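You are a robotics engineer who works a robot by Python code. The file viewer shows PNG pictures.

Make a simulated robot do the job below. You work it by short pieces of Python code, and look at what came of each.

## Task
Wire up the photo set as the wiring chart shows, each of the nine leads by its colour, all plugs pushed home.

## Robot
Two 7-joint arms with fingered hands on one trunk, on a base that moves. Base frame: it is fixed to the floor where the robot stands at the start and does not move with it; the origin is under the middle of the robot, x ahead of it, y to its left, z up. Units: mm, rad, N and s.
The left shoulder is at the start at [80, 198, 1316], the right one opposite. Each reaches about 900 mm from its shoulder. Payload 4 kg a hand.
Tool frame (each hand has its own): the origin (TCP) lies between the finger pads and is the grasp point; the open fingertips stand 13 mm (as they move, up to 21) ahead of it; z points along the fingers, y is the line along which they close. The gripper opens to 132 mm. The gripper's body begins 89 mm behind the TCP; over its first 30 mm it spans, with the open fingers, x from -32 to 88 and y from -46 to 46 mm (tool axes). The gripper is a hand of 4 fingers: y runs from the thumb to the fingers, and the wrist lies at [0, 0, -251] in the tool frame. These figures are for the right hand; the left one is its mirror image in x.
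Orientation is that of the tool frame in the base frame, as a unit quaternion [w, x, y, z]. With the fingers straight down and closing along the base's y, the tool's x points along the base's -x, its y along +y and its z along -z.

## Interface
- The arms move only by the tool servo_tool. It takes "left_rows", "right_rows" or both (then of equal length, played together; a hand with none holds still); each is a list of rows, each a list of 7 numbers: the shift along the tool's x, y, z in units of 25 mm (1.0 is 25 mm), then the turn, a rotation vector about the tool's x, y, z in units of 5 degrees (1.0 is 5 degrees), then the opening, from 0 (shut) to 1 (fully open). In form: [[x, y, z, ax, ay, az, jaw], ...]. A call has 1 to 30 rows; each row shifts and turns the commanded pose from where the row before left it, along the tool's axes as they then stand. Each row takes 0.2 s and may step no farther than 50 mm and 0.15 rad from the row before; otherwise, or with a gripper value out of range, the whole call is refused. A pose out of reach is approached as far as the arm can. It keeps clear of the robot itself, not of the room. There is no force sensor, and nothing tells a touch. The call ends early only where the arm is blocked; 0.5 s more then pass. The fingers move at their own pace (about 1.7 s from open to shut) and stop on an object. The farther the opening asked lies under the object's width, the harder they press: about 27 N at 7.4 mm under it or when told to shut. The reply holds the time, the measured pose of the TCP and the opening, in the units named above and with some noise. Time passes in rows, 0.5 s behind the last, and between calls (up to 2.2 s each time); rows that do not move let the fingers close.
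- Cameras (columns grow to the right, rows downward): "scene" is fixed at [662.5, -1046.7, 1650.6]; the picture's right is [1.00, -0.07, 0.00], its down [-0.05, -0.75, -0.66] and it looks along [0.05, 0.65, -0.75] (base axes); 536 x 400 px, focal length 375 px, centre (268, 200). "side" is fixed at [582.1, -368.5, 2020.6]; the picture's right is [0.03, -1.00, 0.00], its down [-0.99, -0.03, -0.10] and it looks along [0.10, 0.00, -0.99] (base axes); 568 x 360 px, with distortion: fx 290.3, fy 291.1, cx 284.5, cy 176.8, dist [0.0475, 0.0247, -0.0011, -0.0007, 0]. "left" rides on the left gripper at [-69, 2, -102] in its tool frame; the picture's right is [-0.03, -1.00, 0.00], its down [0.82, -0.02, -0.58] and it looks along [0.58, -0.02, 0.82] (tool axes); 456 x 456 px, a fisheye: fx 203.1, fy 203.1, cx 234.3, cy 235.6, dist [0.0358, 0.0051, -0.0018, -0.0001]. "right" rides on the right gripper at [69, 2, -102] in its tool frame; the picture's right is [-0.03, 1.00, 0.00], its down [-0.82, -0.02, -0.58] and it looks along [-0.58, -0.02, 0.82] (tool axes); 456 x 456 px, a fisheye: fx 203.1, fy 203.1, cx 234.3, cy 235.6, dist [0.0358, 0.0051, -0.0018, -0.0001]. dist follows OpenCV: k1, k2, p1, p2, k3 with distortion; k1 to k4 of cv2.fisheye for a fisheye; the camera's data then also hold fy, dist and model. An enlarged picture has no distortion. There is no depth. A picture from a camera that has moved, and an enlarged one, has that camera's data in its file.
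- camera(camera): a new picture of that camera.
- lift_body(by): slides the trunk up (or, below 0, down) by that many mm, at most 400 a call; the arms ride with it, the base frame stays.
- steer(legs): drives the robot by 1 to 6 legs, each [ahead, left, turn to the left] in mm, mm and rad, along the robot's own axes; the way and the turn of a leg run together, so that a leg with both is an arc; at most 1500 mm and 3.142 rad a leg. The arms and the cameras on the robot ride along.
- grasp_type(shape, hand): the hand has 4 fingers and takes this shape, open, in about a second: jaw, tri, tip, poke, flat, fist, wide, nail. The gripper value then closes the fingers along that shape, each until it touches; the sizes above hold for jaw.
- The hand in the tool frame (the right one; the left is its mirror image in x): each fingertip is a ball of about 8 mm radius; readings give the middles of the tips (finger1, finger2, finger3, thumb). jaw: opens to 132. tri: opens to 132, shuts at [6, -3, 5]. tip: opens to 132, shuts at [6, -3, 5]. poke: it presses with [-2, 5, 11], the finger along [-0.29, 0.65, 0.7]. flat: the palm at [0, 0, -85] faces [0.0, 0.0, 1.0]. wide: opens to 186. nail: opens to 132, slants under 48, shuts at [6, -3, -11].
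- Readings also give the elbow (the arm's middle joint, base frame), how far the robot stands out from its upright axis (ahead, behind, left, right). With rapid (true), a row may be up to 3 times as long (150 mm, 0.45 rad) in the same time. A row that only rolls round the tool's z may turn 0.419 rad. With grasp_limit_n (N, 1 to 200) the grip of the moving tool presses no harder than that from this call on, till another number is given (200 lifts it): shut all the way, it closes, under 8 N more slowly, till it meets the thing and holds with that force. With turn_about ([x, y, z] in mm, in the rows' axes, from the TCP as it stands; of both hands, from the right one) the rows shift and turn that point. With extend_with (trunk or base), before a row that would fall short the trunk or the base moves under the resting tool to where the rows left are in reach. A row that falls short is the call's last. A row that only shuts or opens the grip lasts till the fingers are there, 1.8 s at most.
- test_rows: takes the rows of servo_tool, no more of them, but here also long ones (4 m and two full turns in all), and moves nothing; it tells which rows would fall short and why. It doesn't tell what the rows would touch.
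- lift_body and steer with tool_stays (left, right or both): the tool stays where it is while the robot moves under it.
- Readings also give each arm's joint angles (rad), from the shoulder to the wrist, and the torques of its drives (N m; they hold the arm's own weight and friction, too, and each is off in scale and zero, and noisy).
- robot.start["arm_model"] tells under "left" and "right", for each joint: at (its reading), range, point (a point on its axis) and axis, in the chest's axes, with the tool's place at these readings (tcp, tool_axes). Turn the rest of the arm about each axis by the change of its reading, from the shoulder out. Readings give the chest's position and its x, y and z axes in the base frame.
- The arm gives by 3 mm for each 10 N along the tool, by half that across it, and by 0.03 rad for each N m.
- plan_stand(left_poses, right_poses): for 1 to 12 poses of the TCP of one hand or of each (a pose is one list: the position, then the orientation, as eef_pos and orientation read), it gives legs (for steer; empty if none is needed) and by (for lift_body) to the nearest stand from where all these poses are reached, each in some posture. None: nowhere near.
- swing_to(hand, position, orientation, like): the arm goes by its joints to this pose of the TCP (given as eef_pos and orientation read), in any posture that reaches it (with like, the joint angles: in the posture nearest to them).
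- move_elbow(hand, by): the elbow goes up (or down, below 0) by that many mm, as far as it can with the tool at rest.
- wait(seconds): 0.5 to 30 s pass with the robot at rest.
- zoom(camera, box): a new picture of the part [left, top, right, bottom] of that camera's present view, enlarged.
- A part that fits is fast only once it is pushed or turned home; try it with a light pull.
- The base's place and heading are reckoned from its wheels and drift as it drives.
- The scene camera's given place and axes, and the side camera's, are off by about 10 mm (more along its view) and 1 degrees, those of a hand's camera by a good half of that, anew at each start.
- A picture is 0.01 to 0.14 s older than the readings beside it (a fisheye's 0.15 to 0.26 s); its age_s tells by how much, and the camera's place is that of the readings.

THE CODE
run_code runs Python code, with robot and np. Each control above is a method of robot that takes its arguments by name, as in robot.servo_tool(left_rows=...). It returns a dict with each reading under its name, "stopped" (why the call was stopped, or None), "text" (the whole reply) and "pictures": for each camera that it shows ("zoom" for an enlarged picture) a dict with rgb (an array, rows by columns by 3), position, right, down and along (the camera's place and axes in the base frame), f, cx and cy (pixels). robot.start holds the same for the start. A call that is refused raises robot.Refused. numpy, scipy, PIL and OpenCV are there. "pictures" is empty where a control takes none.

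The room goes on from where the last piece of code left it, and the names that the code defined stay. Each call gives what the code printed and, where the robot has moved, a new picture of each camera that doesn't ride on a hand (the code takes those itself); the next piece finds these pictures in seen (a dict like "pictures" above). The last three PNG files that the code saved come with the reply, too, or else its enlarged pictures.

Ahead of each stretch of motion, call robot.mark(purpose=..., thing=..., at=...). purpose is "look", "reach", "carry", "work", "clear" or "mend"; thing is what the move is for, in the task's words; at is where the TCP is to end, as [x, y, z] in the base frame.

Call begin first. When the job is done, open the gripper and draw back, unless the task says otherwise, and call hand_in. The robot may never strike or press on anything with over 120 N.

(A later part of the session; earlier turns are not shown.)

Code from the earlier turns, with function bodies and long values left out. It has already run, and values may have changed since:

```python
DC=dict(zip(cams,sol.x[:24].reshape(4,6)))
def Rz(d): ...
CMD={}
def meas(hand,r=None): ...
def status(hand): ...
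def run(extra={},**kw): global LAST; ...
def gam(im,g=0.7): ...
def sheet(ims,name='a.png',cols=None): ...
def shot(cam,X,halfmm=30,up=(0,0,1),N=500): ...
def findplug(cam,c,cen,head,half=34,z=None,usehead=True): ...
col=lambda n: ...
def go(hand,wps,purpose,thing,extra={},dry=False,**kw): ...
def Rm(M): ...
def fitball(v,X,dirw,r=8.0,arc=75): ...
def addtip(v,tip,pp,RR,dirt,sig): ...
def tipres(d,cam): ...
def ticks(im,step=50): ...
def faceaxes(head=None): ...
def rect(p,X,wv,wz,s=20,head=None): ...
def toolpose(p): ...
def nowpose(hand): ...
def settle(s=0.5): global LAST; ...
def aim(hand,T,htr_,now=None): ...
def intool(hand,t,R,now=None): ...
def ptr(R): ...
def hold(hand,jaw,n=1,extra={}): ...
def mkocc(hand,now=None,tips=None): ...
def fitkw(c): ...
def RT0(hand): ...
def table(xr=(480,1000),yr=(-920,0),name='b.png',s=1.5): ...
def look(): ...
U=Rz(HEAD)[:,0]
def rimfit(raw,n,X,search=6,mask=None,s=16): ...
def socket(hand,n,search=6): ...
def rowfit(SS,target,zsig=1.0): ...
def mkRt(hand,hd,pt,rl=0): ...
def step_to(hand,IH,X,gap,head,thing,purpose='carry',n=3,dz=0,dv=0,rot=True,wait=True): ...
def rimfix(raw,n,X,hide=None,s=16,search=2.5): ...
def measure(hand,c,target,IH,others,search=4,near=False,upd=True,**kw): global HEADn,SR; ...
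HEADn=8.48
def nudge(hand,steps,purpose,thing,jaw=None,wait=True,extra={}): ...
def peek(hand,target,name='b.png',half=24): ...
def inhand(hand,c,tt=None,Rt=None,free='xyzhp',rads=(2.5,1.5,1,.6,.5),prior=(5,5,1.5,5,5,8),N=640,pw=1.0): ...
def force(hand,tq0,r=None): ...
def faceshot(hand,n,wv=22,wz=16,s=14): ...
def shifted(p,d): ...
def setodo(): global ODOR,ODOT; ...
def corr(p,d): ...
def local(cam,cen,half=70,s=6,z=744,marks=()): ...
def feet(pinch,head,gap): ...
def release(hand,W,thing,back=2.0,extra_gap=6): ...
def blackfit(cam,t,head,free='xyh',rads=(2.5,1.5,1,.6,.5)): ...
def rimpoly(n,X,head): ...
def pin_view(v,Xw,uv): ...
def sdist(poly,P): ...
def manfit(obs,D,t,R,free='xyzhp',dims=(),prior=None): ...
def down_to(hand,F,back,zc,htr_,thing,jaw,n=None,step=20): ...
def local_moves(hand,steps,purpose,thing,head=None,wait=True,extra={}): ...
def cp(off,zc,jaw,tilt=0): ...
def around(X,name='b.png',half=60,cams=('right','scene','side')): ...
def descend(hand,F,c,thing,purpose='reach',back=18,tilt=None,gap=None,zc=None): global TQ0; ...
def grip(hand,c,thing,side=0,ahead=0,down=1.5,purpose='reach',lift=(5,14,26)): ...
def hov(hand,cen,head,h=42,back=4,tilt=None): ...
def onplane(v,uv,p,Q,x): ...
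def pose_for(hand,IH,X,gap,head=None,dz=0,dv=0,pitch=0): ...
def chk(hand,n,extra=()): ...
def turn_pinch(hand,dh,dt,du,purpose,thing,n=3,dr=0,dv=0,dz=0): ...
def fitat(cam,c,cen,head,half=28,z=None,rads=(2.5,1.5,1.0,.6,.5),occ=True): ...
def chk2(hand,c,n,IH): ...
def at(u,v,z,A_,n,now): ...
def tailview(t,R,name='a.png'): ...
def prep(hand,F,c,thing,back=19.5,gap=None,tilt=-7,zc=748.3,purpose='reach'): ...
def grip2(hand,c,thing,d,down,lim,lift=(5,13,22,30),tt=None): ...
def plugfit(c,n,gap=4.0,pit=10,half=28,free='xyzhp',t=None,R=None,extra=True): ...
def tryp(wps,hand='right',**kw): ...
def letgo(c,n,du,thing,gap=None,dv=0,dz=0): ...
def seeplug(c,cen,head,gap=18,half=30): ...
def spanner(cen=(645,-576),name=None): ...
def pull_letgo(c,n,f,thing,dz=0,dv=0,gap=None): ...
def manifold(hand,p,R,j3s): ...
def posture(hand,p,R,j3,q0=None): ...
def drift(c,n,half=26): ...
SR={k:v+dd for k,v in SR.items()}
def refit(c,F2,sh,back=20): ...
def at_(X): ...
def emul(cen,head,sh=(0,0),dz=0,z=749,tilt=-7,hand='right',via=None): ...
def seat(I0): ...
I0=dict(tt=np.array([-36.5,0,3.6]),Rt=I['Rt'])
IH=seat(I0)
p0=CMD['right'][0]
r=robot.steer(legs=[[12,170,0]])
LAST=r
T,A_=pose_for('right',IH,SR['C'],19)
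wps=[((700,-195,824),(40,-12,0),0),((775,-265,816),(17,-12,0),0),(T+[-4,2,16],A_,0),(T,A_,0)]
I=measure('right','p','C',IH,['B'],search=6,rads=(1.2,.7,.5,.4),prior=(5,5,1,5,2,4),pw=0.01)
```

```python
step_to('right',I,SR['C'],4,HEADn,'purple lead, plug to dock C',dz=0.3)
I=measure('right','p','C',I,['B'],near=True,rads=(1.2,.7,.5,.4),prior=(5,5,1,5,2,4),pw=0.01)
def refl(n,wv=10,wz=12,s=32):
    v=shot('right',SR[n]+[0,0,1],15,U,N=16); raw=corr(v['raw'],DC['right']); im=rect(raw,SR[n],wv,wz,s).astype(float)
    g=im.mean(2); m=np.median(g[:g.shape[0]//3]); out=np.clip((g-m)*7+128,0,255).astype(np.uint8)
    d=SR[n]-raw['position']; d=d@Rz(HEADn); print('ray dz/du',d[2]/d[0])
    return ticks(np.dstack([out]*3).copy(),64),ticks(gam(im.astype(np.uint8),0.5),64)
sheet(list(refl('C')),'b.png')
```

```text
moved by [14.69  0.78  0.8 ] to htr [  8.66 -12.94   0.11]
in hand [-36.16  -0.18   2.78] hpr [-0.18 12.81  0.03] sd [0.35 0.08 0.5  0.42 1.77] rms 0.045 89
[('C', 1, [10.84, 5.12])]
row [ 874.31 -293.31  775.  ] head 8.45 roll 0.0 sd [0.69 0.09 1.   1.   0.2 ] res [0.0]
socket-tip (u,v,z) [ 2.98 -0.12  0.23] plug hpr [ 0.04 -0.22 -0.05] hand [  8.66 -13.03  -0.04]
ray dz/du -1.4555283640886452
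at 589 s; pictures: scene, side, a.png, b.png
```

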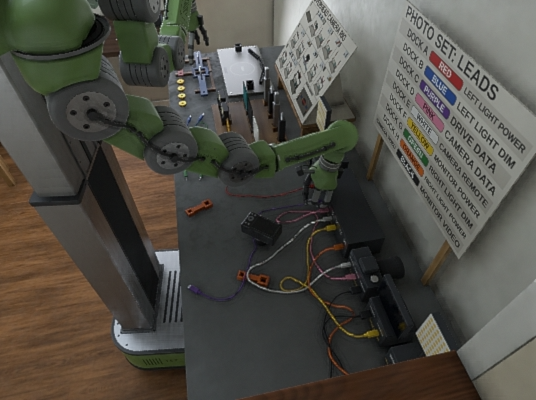

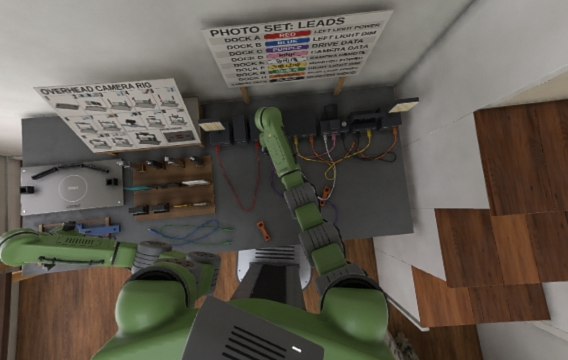

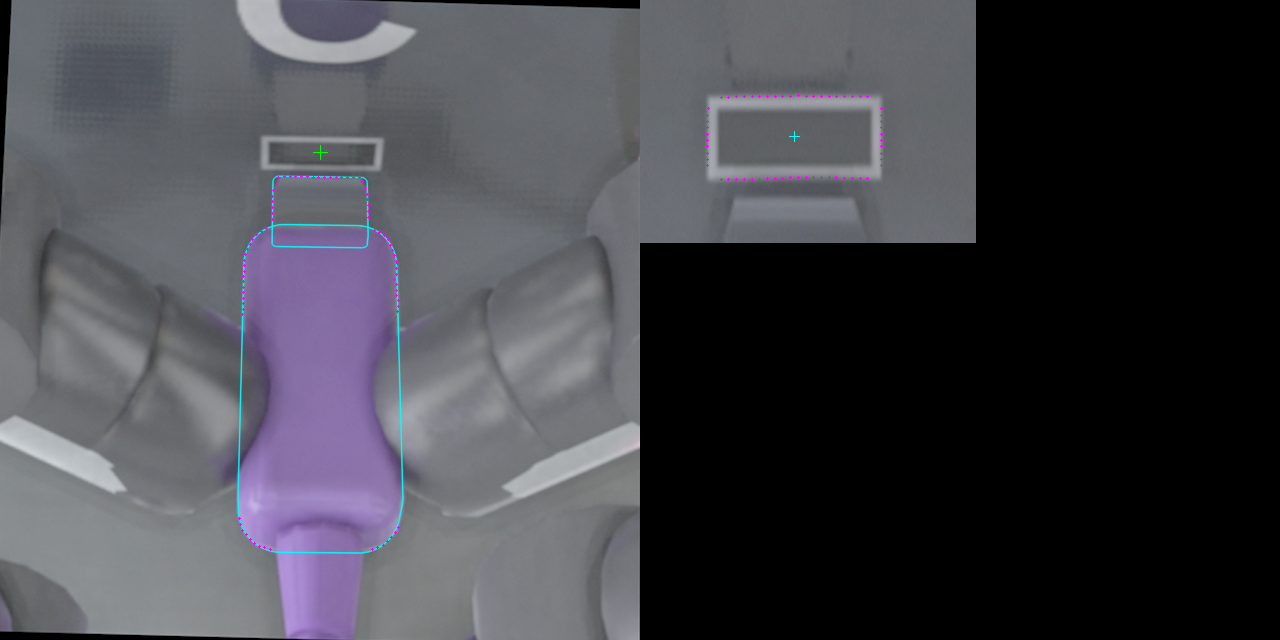

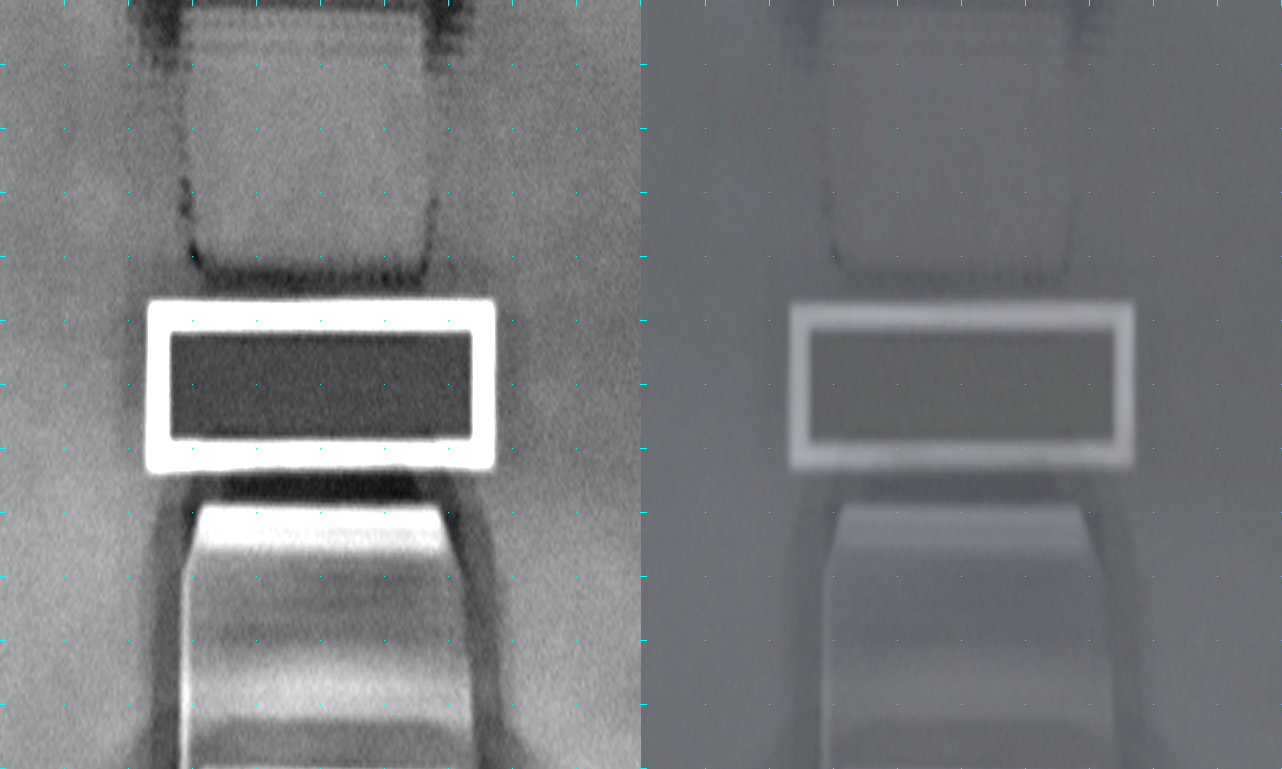

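```python
TQ0=np.array(LAST['right_joint torques'])
nudge('right',[(1.2,0,0.35),(3.2,0,0.35),(5.2,0,0.4),(7,0,0.5)],'work','purple lead, plug into dock C')
I2=chk2('right','p','C',I)
```

```text
right t 590.3 pos [ 838.  -300.3  787. ] htr [  8.76 -13.26  -0.14] cmd-meas [ 1.53 -0.33  0.51] gap 2.9 q [-0.407, 0.689, 0.014, 0.815, 2.449, 2.161, 1.087] chest [312.4, -314.7, 1318.2]
torq [-0.06, 19.59, 12.41, 5.27, -0.28, -0.5, -0.03] tips [[18.4, 4.7, 4.2], [-17.9, 11.0, 4.2], [-17.1, -11.2, 4.3], [17.7, -5.1, 3.5]]
force [ 4.72  0.08 -1.45]
in hand [-35.72  -0.12   2.89] hpr [-0.04 13.16  0.  ] sd [0.53 0.09 0.62 0.4  3.19] rms 0.05 90
socket-body [ 5.02  0.55 -0.66] plug hpr [ 0.15 -0.1  -0.08]
at 590 s; pictures: scene, side, a.png
```

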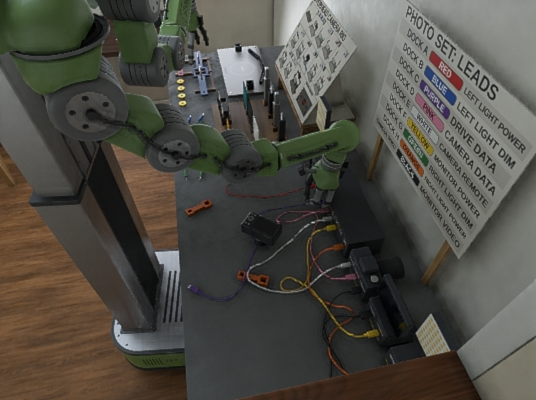

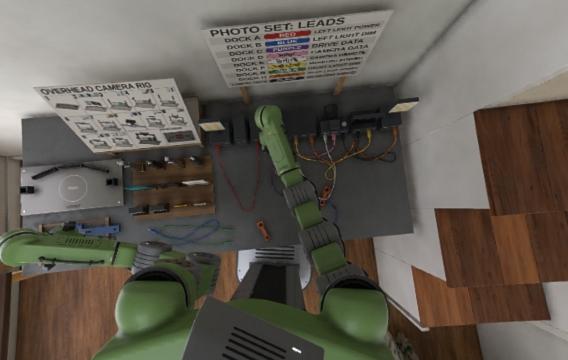

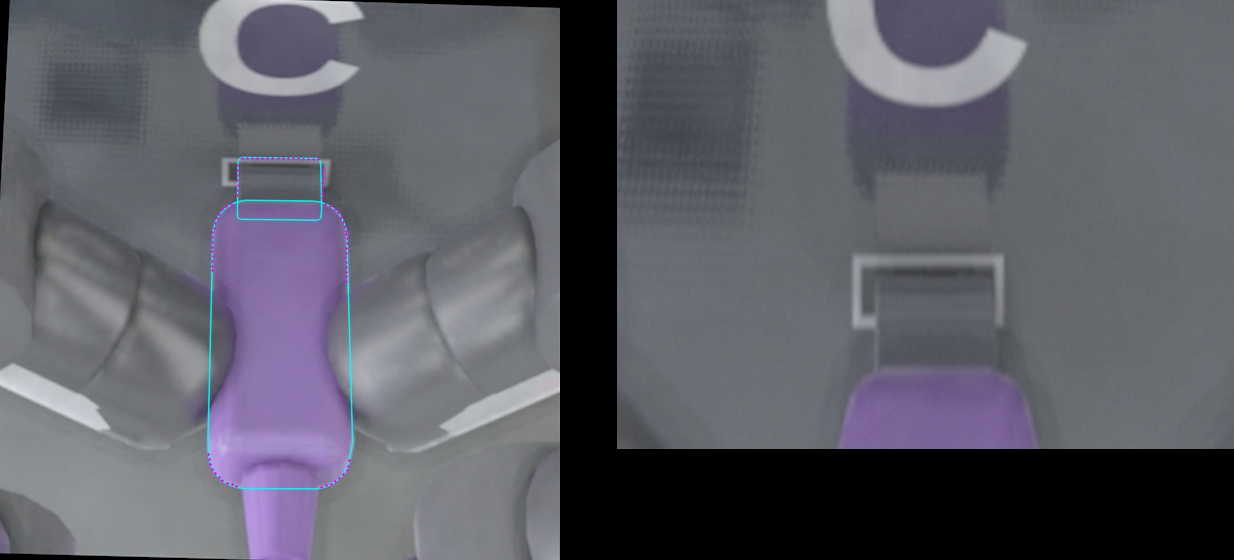

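```python
nudge('right',[(1,0.5,0.3),(3.2,0.55,0.5),(5.4,0.55,0.7),(7.4,0.55,0.9)],'work','purple lead, plug home in dock C')
I2=chk2('right','p','C',I2)
```

```text
right t 592.0 pos [ 841.3 -300.7  785.6] htr [  8.43 -13.6   -0.03] cmd-meas [5.47 1.7  2.81] gap 2.8 q [-0.405, 0.731, -0.01, 0.768, 2.473, 2.126, 1.107] chest [311.5, -317.0, 1318.4]
torq [1.56, 22.69, 15.1, 7.53, -0.83, -1.87, -0.06] tips [[18.4, 4.7, 4.2], [-17.9, 11.0, 4.2], [-18.1, -12.5, 4.8], [17.7, -5.1, 3.5]]
force [11.35 -0.64 -1.16]
in hand [-34.43  -0.28   2.09] hpr [-0.55 13.56  0.13] sd [0.43 0.09 0.56 0.33 2.94] rms 0.063 75
socket-body [ 2.3   2.19 -1.95] plug hpr [-0.41  0.09 -0.18]
at 592 s; pictures: scene, side, a.png
```

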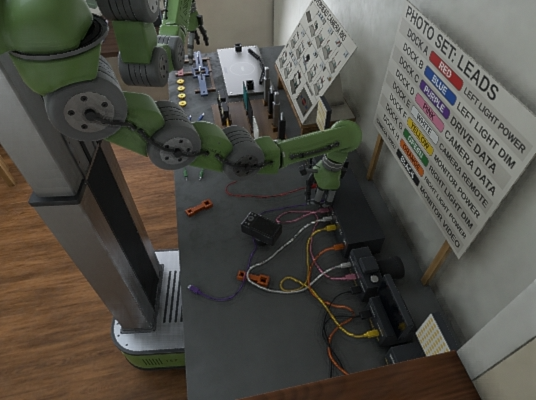

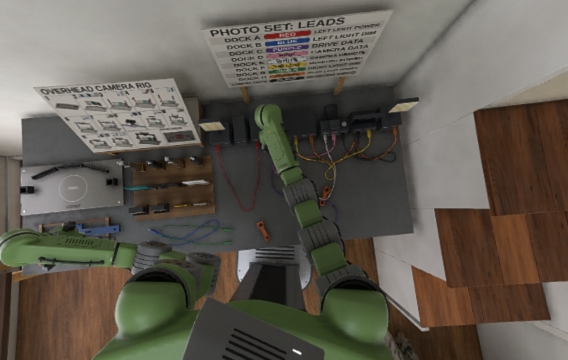

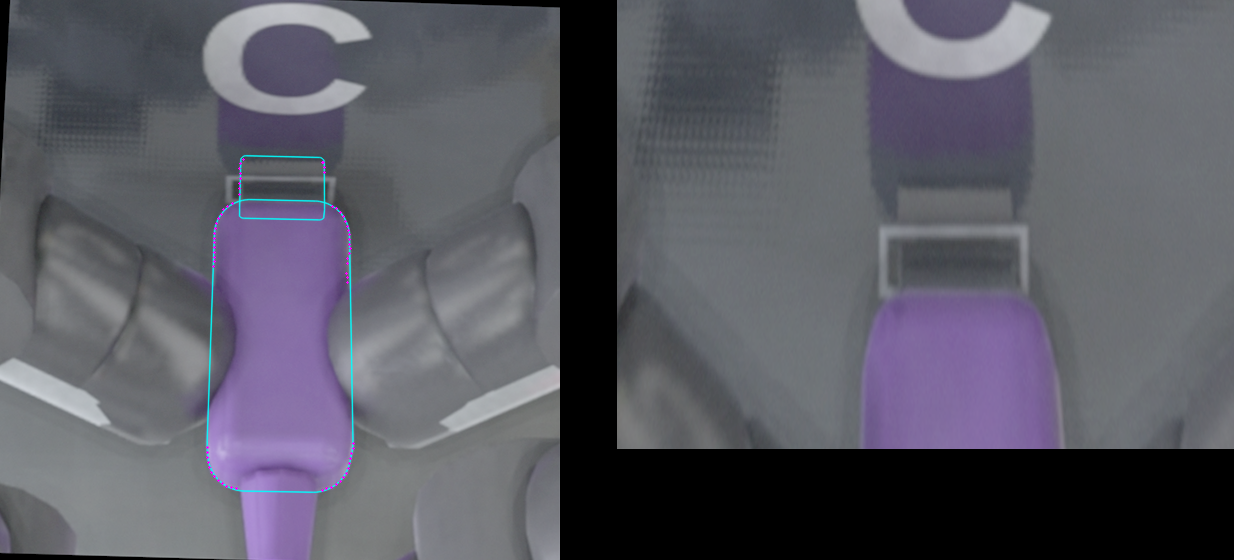

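```python
nudge('right',[(2,0,0.2),(4,0,0.4),(5.6,0,0.5)],'work','purple lead, plug home in dock C')
I2=chk2('right','p','C',I2)
```

```text
right t 593.3 pos [ 841.8 -299.9  787.3] htr [  8.54 -13.24  -0.05] cmd-meas [10.51  1.73  1.61] gap 2.8 q [-0.405, 0.752, -0.024, 0.747, 2.487, 2.1, 1.121] chest [309.7, -318.0, 1318.6]
torq [1.43, 26.12, 17.25, 9.66, -0.59, -2.9, -0.07] tips [[18.4, 4.7, 4.2], [-17.9, 11.0, 4.2], [-18.1, -12.5, 4.8], [17.7, -5.1, 3.5]]
force [17.53  1.86 -1.67]
in hand [-34.54  -0.35   2.32] hpr [-0.45 12.63  0.1 ] sd [0.44 0.08 0.54 0.31 2.71] rms 0.055 68
socket-body [-0.43  0.87 -0.76] plug hpr [-0.4  -0.58  0.  ]
at 593 s; pictures: scene, side, a.png
```

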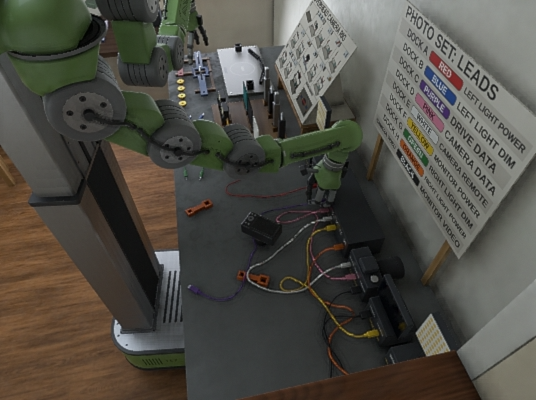

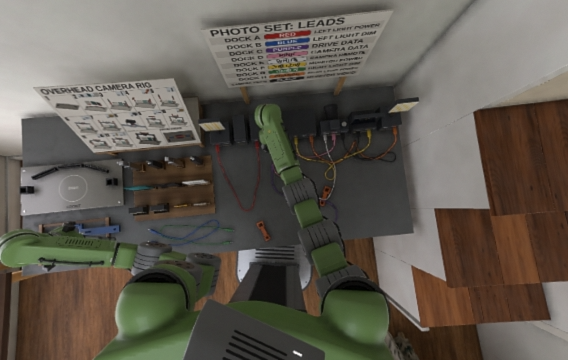

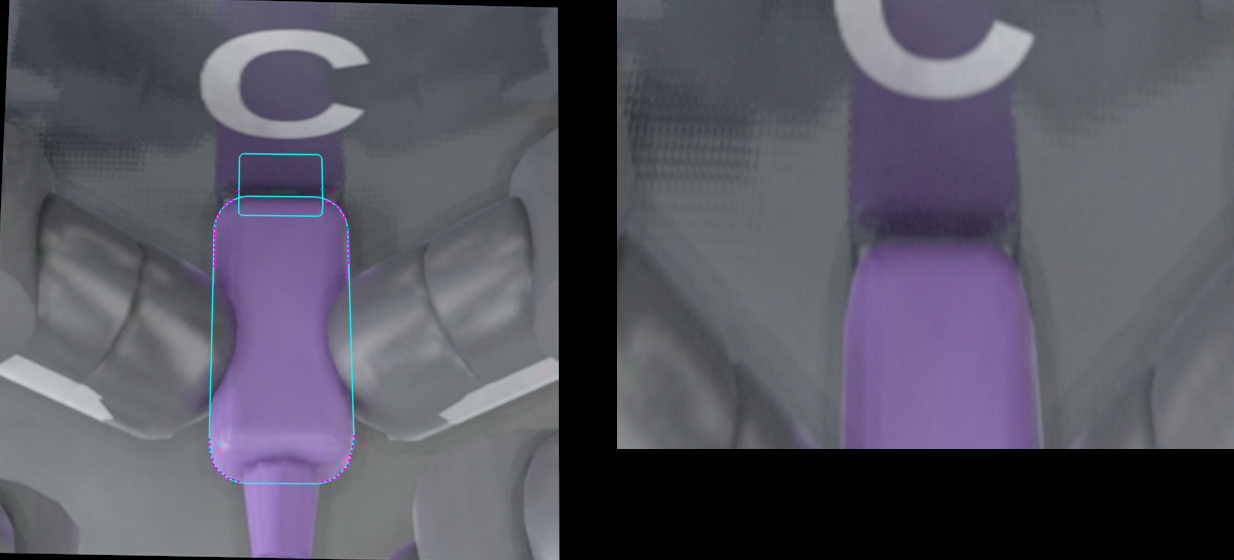

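```python
pull_letgo('p','C',17.5,'purple lead, plug in dock C',dz=-0.5,gap=16)
table((420,900),(-760,0),'b.png',2)
```

```text
right t 594.8 pos [ 841.5 -299.   785.3] htr [  8.64 -13.02  -0.17] cmd-meas [-0.28 -0.82  3.11] gap 2.8 q [-0.407, 0.705, 0.007, 0.799, 2.457, 2.145, 1.098] chest [314.2, -315.9, 1318.1]
torq [-1.35, 17.98, 11.39, 4.45, 0.27, 0.79, -0.04] tips [[18.4, 4.7, 4.2], [-17.9, 11.0, 4.2], [-18.1, -12.5, 4.8], [17.7, -5.1, 3.5]]
pull [-1.13  0.71  1.53]
no resistance felt
at 595 s; pictures: scene, side, a.png, b.png
```

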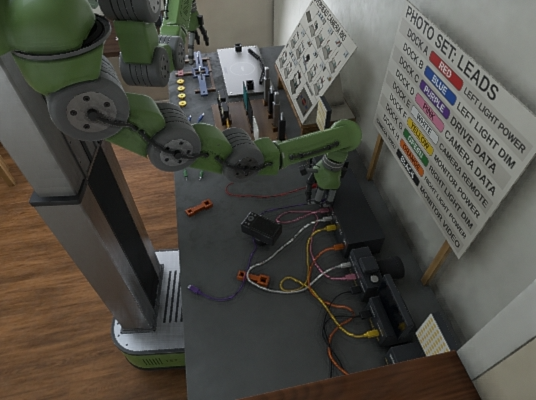

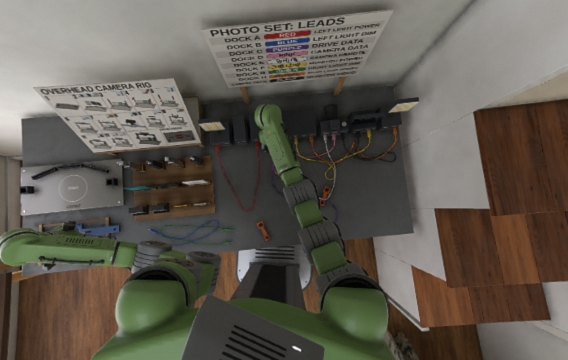

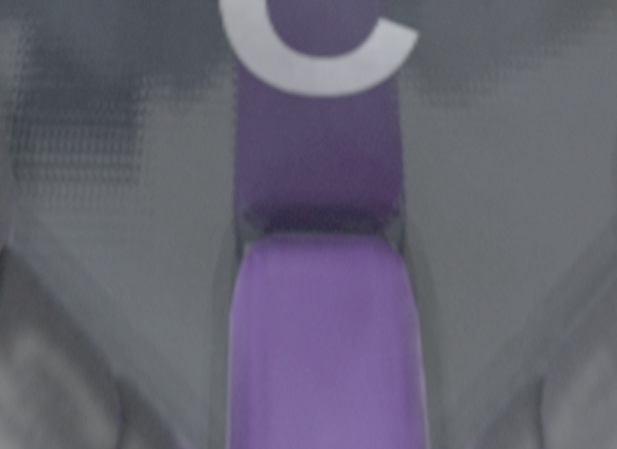

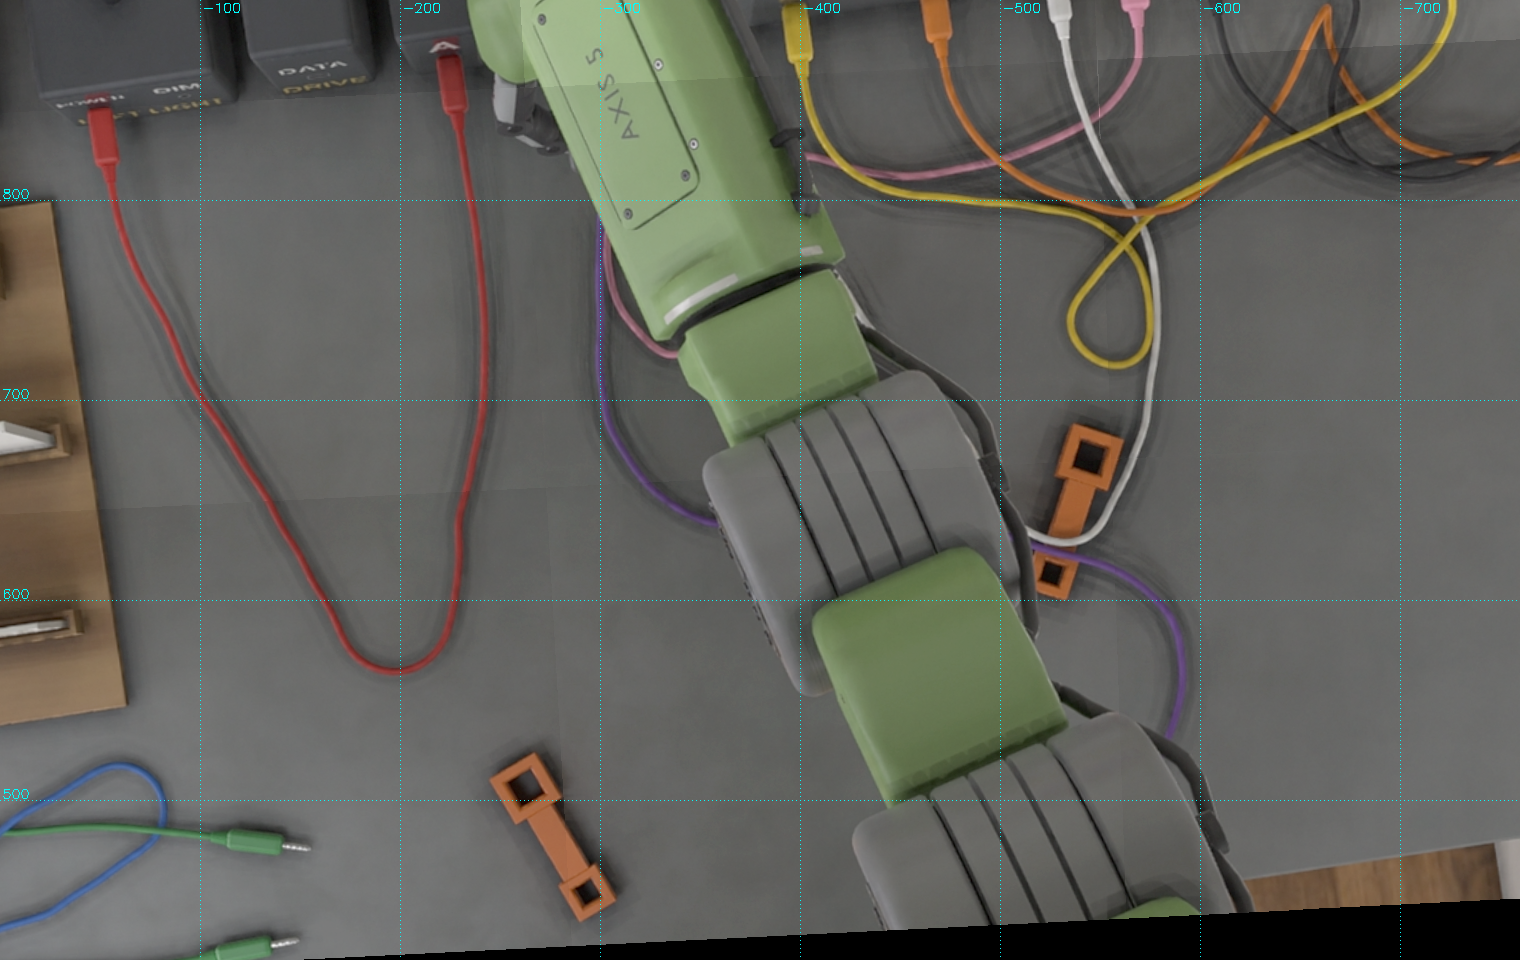

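```python
pull_letgo('p','C',-0.9,'purple lead, plug in dock C',dz=-0.3,gap=16)
```

```text
right t 596.1 pos [ 842.3 -300.2  788.2] htr [  8.65 -13.01  -0.05] cmd-meas [-2.59  0.15 -0.09] gap 2.8 q [-0.407, 0.693, 0.016, 0.813, 2.45, 2.157, 1.089] chest [314.8, -315.5, 1318.1]
torq [-1.88, 16.41, 10.13, 4.35, 0.11, 1.44, -0.07] tips [[18.4, 4.7, 4.2], [-17.9, 11.0, 4.2], [-18.5, -11.5, 4.9], [17.7, -5.1, 3.5]]
pull [-4.47 -0.33  3.32]
right t 598.6 pos [ 842.6 -298.2  787.1] htr [  8.64 -12.91  -0.18] cmd-meas [-0.26 -1.46  1.01] gap 15.6 q [-0.407, 0.709, 0.007, 0.796, 2.459, 2.143, 1.096] chest [313.4, -316.8, 1318.4]
torq [0.54, 16.72, 10.25, 3.23, -0.52, 0.0, 0.1] tips [[17.7, 15.2, 4.5], [-18.4, 16.2, 5.4], [-18.4, -15.8, 5.1], [17.9, -16.6, 4.9]]
force [ 0.75 -2.09 -3.04]
at 599 s; pictures: scene, side, a.png
```

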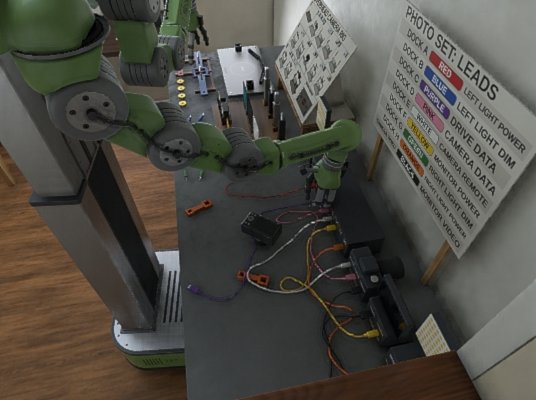

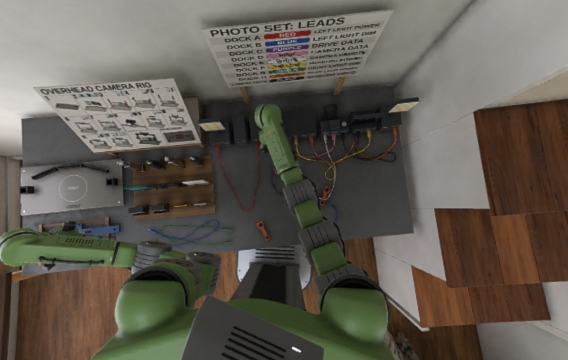

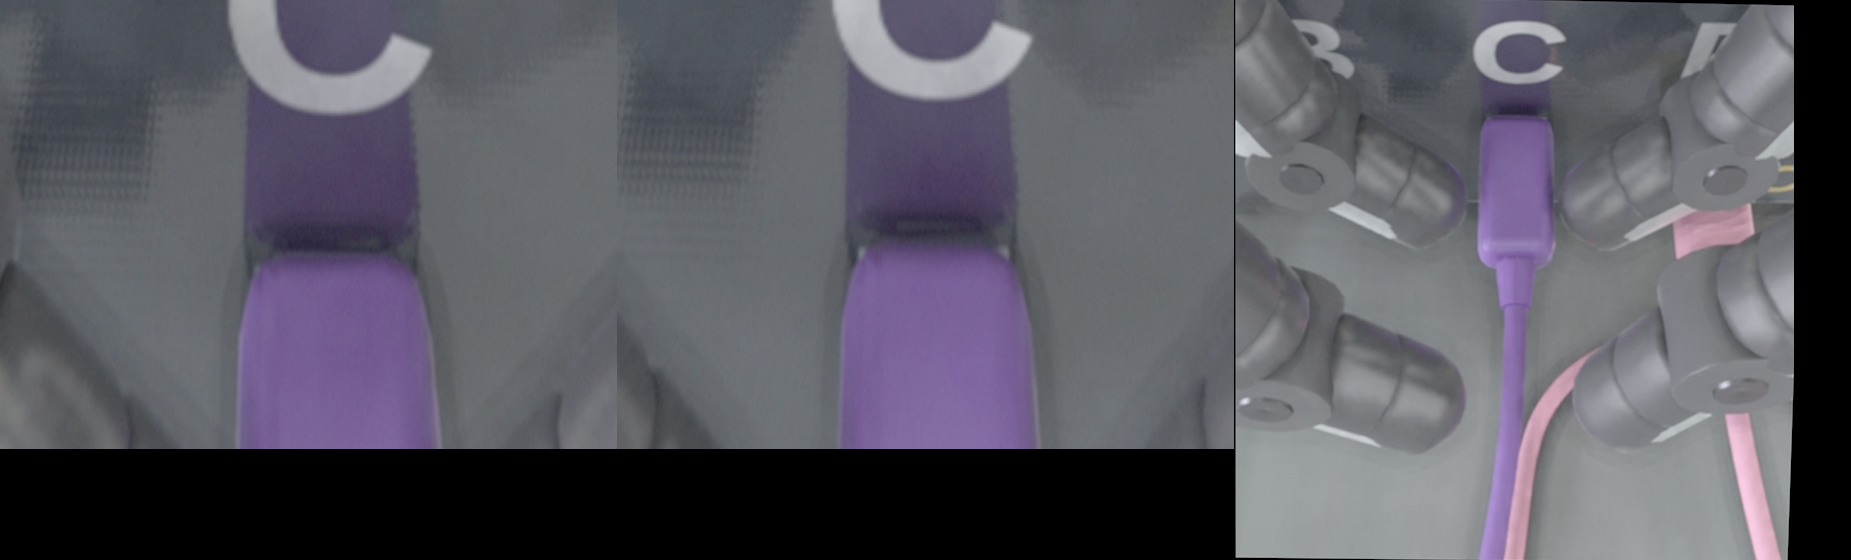

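```python
Fp2=findplug('scene','p',(487,-558),145); print(Fp2['cen'],Fp2['head'],Fp2['inf']['rms'])
p,R,j=CMD['right']; M=Rz(HEADn)
robot.mark(purpose='clear',thing='purple lead, plug in dock C',at=[float(x) for x in p+M@[-3,0,33]])
run(right=[(p+M@[0,0.5,14],R,j),(p+M@[-3,0.5,33],R,j)])
T,A_=hov('right',Fp2['cen'],Fp2['head'],h=40,tilt=-10); sh=np.array([-121,-93,0.])
T1=T-sh; T1[2]=852
wps=[((800,-325,855),(25,-12,0),21/132),((715,-400,862),(85,-11,0),21/132),(T1,A_,21/132)]
ok=go('right',wps,'reach','purple lead, second plug',h0=8,astep=8)
if ok:
    robot.mark(purpose='reach',thing='purple lead, second plug',at=[float(x) for x in T1+sh])
    r=robot.steer(legs=[[-121.6,-92.2,0]]); LAST=r; print(r['stopped'])
    CMD['right'][:2]=meas('right'); CMD['left'][:2]=meas('left'); status('right'); print(LAST['robot x, y, heading'])
    F=seeplug('p',Fp2['cen'],Fp2['head'],gap=21)
    sheet([gam(shot('scene',np.array([620,-500,760.]),110,(0,0,1),N=800)['rgb'],0.6),gam(shot('side',np.array([620,-500,760.]),110,(1,0,0),N=800)['rgb'],0.7)],'b.png')
```

```text
[ 486.19 -557.8   744.82] 147.4246207074018 0.07840339263540279
right t 604.3 pos [ 624.3 -476.2  848.6] htr [147.36 -10.2    0.12] cmd-meas [0.46 0.17 3.4 ] gap 19.3 q [-0.302, -0.981, 0.991, 1.813, 2.278, 2.117, -1.443] chest [311.5, -316.5, 1314.4]
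None
right t 606.3 pos [ 499.2 -573.4  848. ] htr [147.71 -10.02  -0.03] cmd-meas [0. 0. 0.] gap 19.3 q [-0.3, -0.981, 0.991, 1.813, 2.278, 2.117, -1.443] chest [187.4, -416.8, 1315.9]
[186.3, -418.3, 0.015]
[ 485.2  -558.04  744.83] 147.54838047018507 0.06894088817015953
at 606 s; pictures: scene, side, a.png, b.png
```

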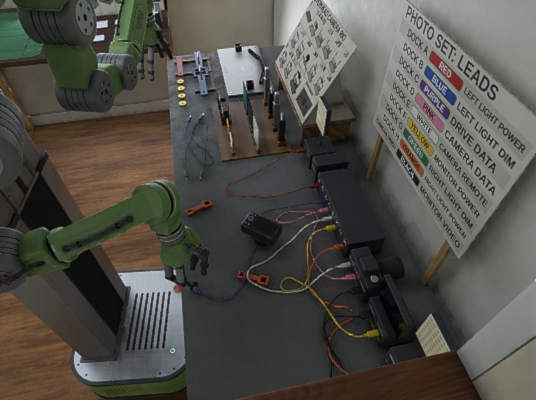

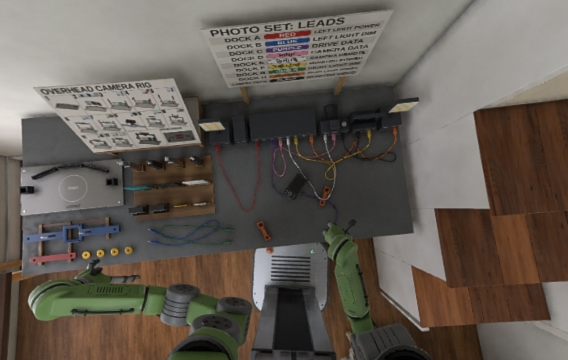

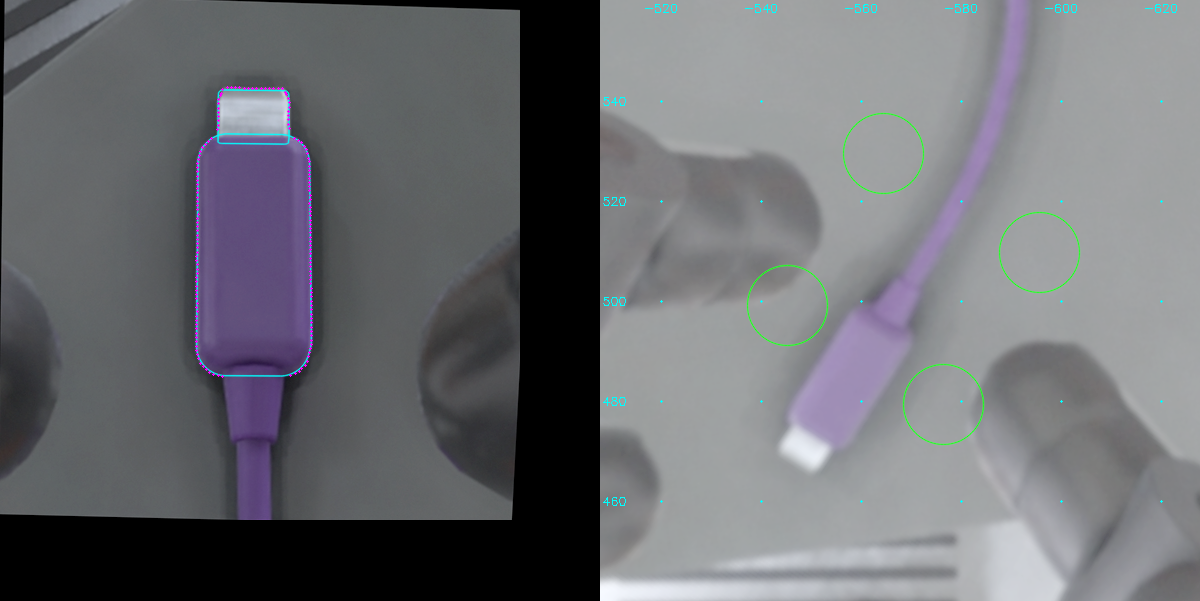

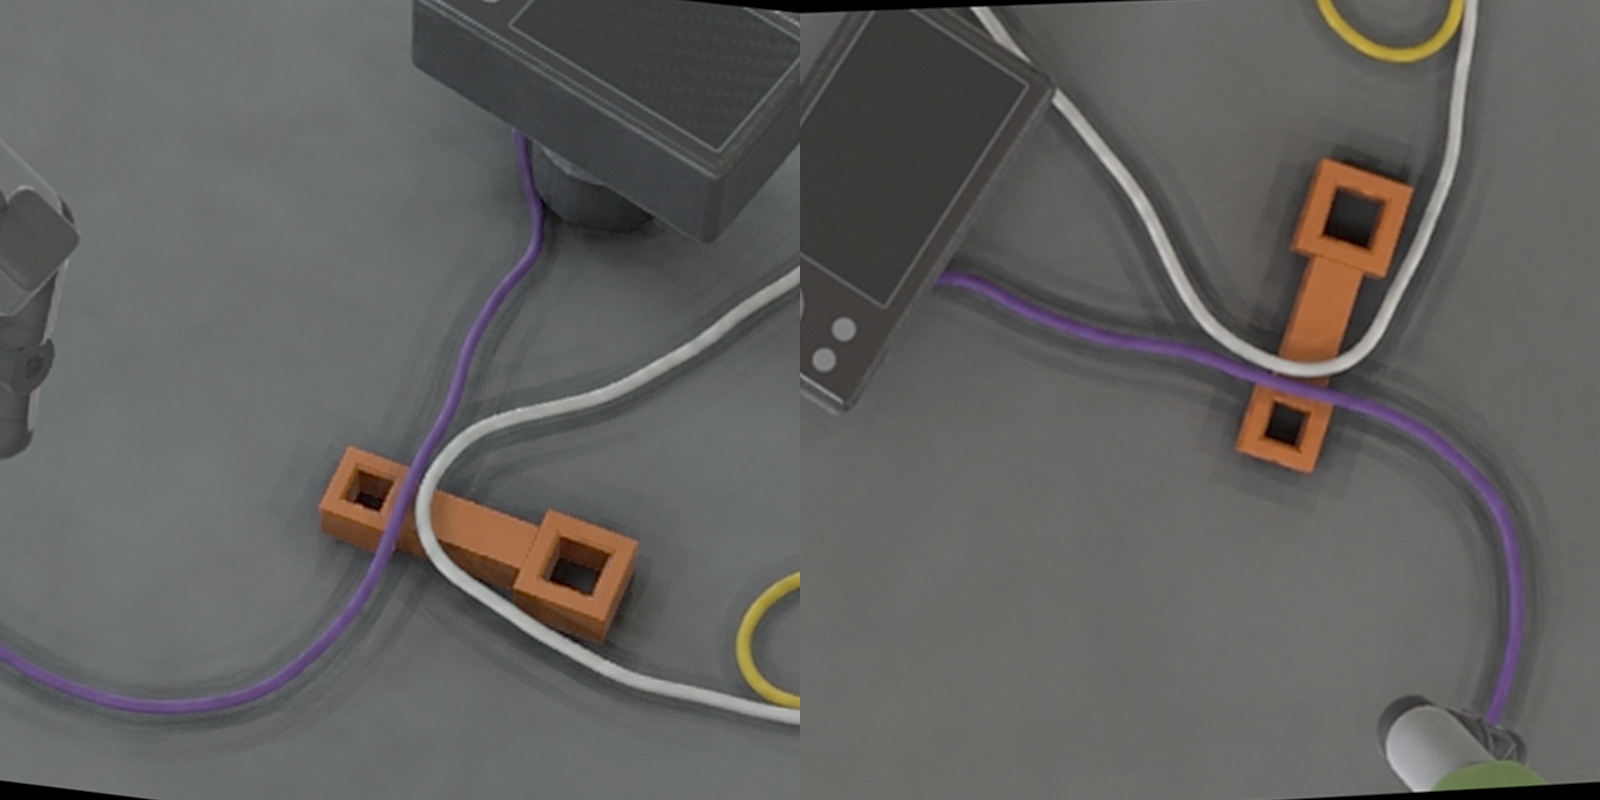

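```python
F2,d=prep('right',F,'p','purple lead, second plug',gap=21,back=19,tilt=-10,zc=750.5)
```

```text
right t 608.2 pos [ 505.4 -571.7  759.6] htr [147.83 -10.06   0.09] cmd-meas [-2.09  0.65 -2.27] gap 19.3 q [-0.305, -0.813, 0.737, 1.7, 2.428, 1.831, -1.262] chest [189.4, -414.2, 1312.4]
force [-0.89 -0.13  1.87]
to go (ahead,left,up) [ 1.36 -0.24 -5.96] head -0.14861870110016184 [[18.1, 18.7, 5.2], [-17.7, 18.5, 6.1], [-17.8, -17.1, 4.8], [18.2, -17.8, 4.7]]
at 609 s; pictures: scene, side, a.png
```

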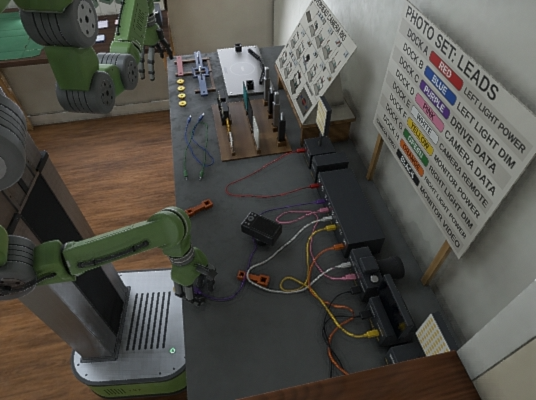

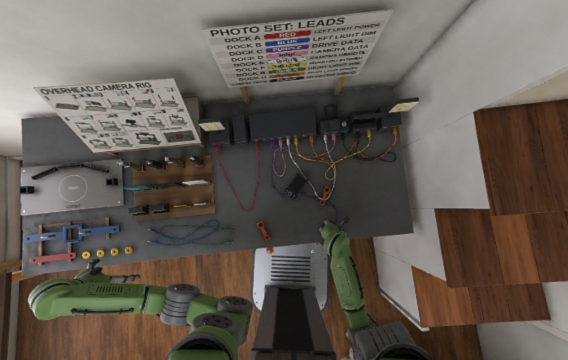

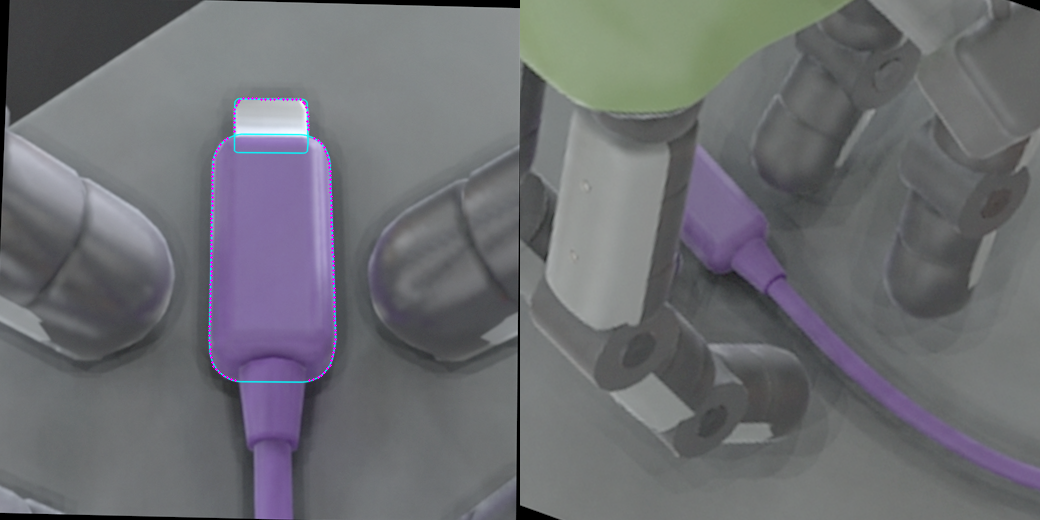

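```python
TQ0=np.array(LAST['right_joint torques'])
local_moves('right',[(0.8,d[1],-3.0)],'reach','purple lead, second plug'); f=force('right',TQ0); print(f)
```

```text
right t 609.5 pos [ 505.9 -569.2  758.2] htr [147.83 -10.06   0.09] cmd-meas [-3.14 -1.22 -3.87] gap 20.0 q [-0.307, -0.81, 0.735, 1.696, 2.429, 1.827, -1.258] chest [189.1, -414.2, 1312.5]
[ 0.71  1.94 -7.04]
at 610 s; pictures: scene, side
```

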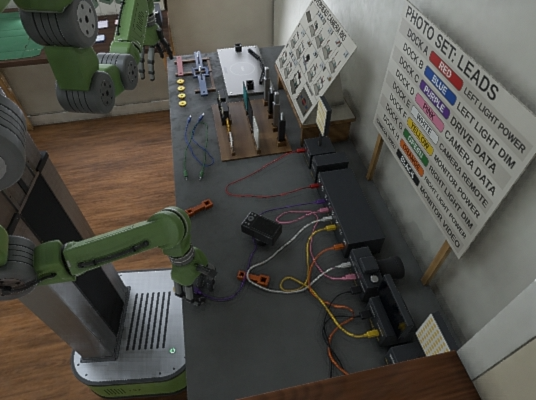

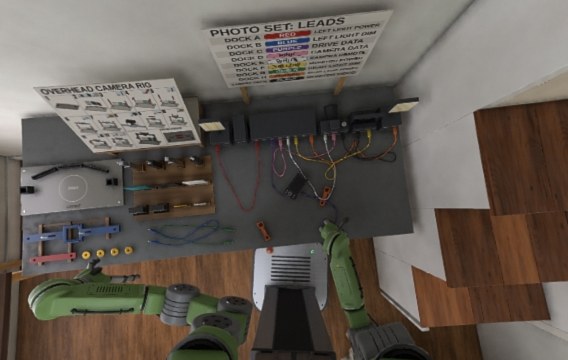

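```python
local_moves('right',[(0,0,0,0.0),(0,0,0,0.0)],'reach','purple lead, second plug',extra=dict(grasp_limit_n=9),wait=False); print('force',force('right',TQ0),LAST['right_fingertips'])
local_moves('right',[(0,0,z) for z in (5,13,24,36)],'carry','purple lead, plug to drive')
IH=seat(dict(tt=np.array([-37,0,7.2]),Rt=mkRt('right',0,10.5)))
```

```text
right t 611.0 pos [ 505.8 -569.1  756.6] htr [147.71  -9.91  -0.  ] cmd-meas [-3.04 -1.32 -2.27] gap 0.6 q [-0.307, -0.812, 0.733, 1.698, 2.433, 1.827, -1.257] chest [188.9, -414.0, 1312.5]
force [-0.06  0.57 -6.31] [[18.1, 7.3, 5.1], [-18.0, 12.5, 4.8], [-18.2, -11.1, 5.3], [18.5, -3.7, 5.7]]
right t 612.7 pos [ 506.7 -570.   791. ] htr [147.83 -10.06   0.09] cmd-meas [-3.94 -0.42 -0.67] gap 0.0 q [-0.307, -0.86, 0.813, 1.754, 2.37, 1.948, -1.33] chest [189.3, -414.2, 1312.4]
force [ 0.44 -0.35 -1.34] [[18.1, 7.3, 5.1], [-18.0, 12.5, 4.8], [-18.5, -12.0, 4.8], [18.5, -3.7, 5.7]]
in hand [-38.97   0.18   8.27] hpr [ 0.2  10.96 -0.04] sd [0.49 0.08 0.6  0.33 2.42] rms 0.045 95
axis at pinch (tool) [-20.32   0.12  11.88] world z 775.9420677496371 [147.93   0.85   0.08]
at 613 s; pictures: scene, side, a.png
```

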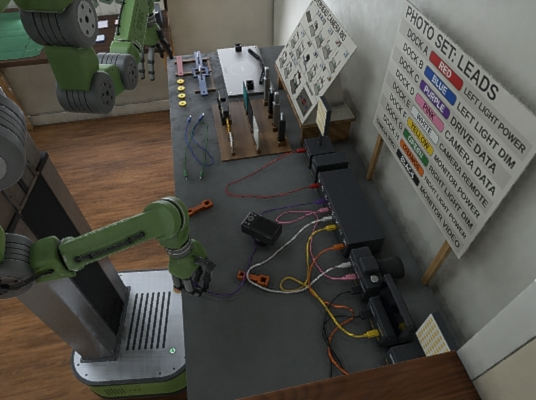

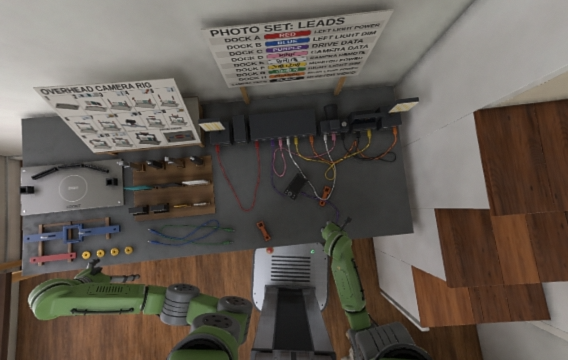

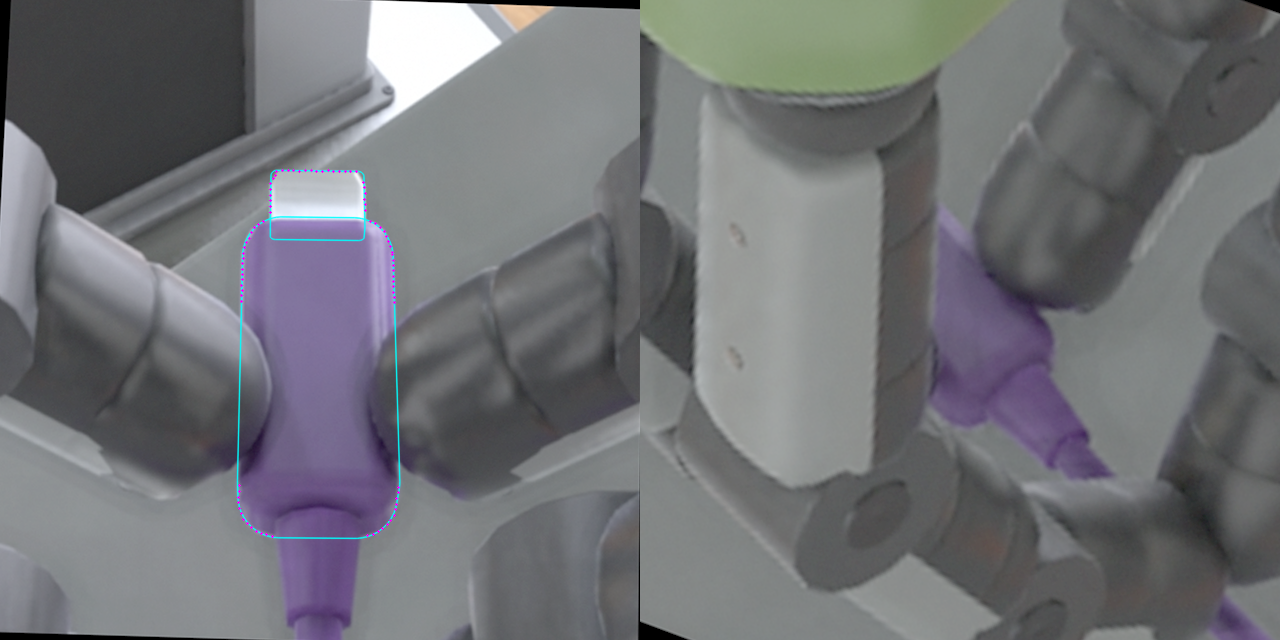

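```python
wps=[((535,-562,845),(143,-10,0),0),((548,-535,915),(128,-10,0),0)]
ok=go('right',wps,'carry','purple lead, plug to drive',step=28); settle()
I=seat(IH); _=spanner((645,-545))
sheet([gam(shot('scene',np.array([600,-500,810.]),130,(0,0,1),N=800)['rgb'],0.6),gam(shot('side',np.array([620,-500,760.]),110,(1,0,0),N=800)['rgb'],0.7)],'b.png')
```

```text
right t 614.6 pos [ 550.3 -534.4  915.8] htr [127.95 -10.32  -0.06] cmd-meas [-2.3 -0.6 -0.8] gap 0.0 q [-0.407, -0.817, 1.281, 1.557, 1.894, 2.592, -1.375] chest [189.7, -414.0, 1312.4]
force [ 9.02  2.66 -5.06] [[18.1, 7.3, 5.1], [-18.0, 12.5, 4.8], [-18.5, -12.0, 4.8], [18.5, -3.7, 5.7]]
in hand [-39.29   0.15   8.67] hpr [ 0.22 12.59 -0.04] sd [0.46 0.09 0.62 0.33 2.56] rms 0.051 96
axis at pinch (tool) [-20.75   0.07  12.81] world z 901.2965489113508 [128.22   2.28   0.01]
spanner [ 645.48 -538.46] -18.239996166333338 32087
at 615 s; pictures: scene, side, a.png, b.png
```

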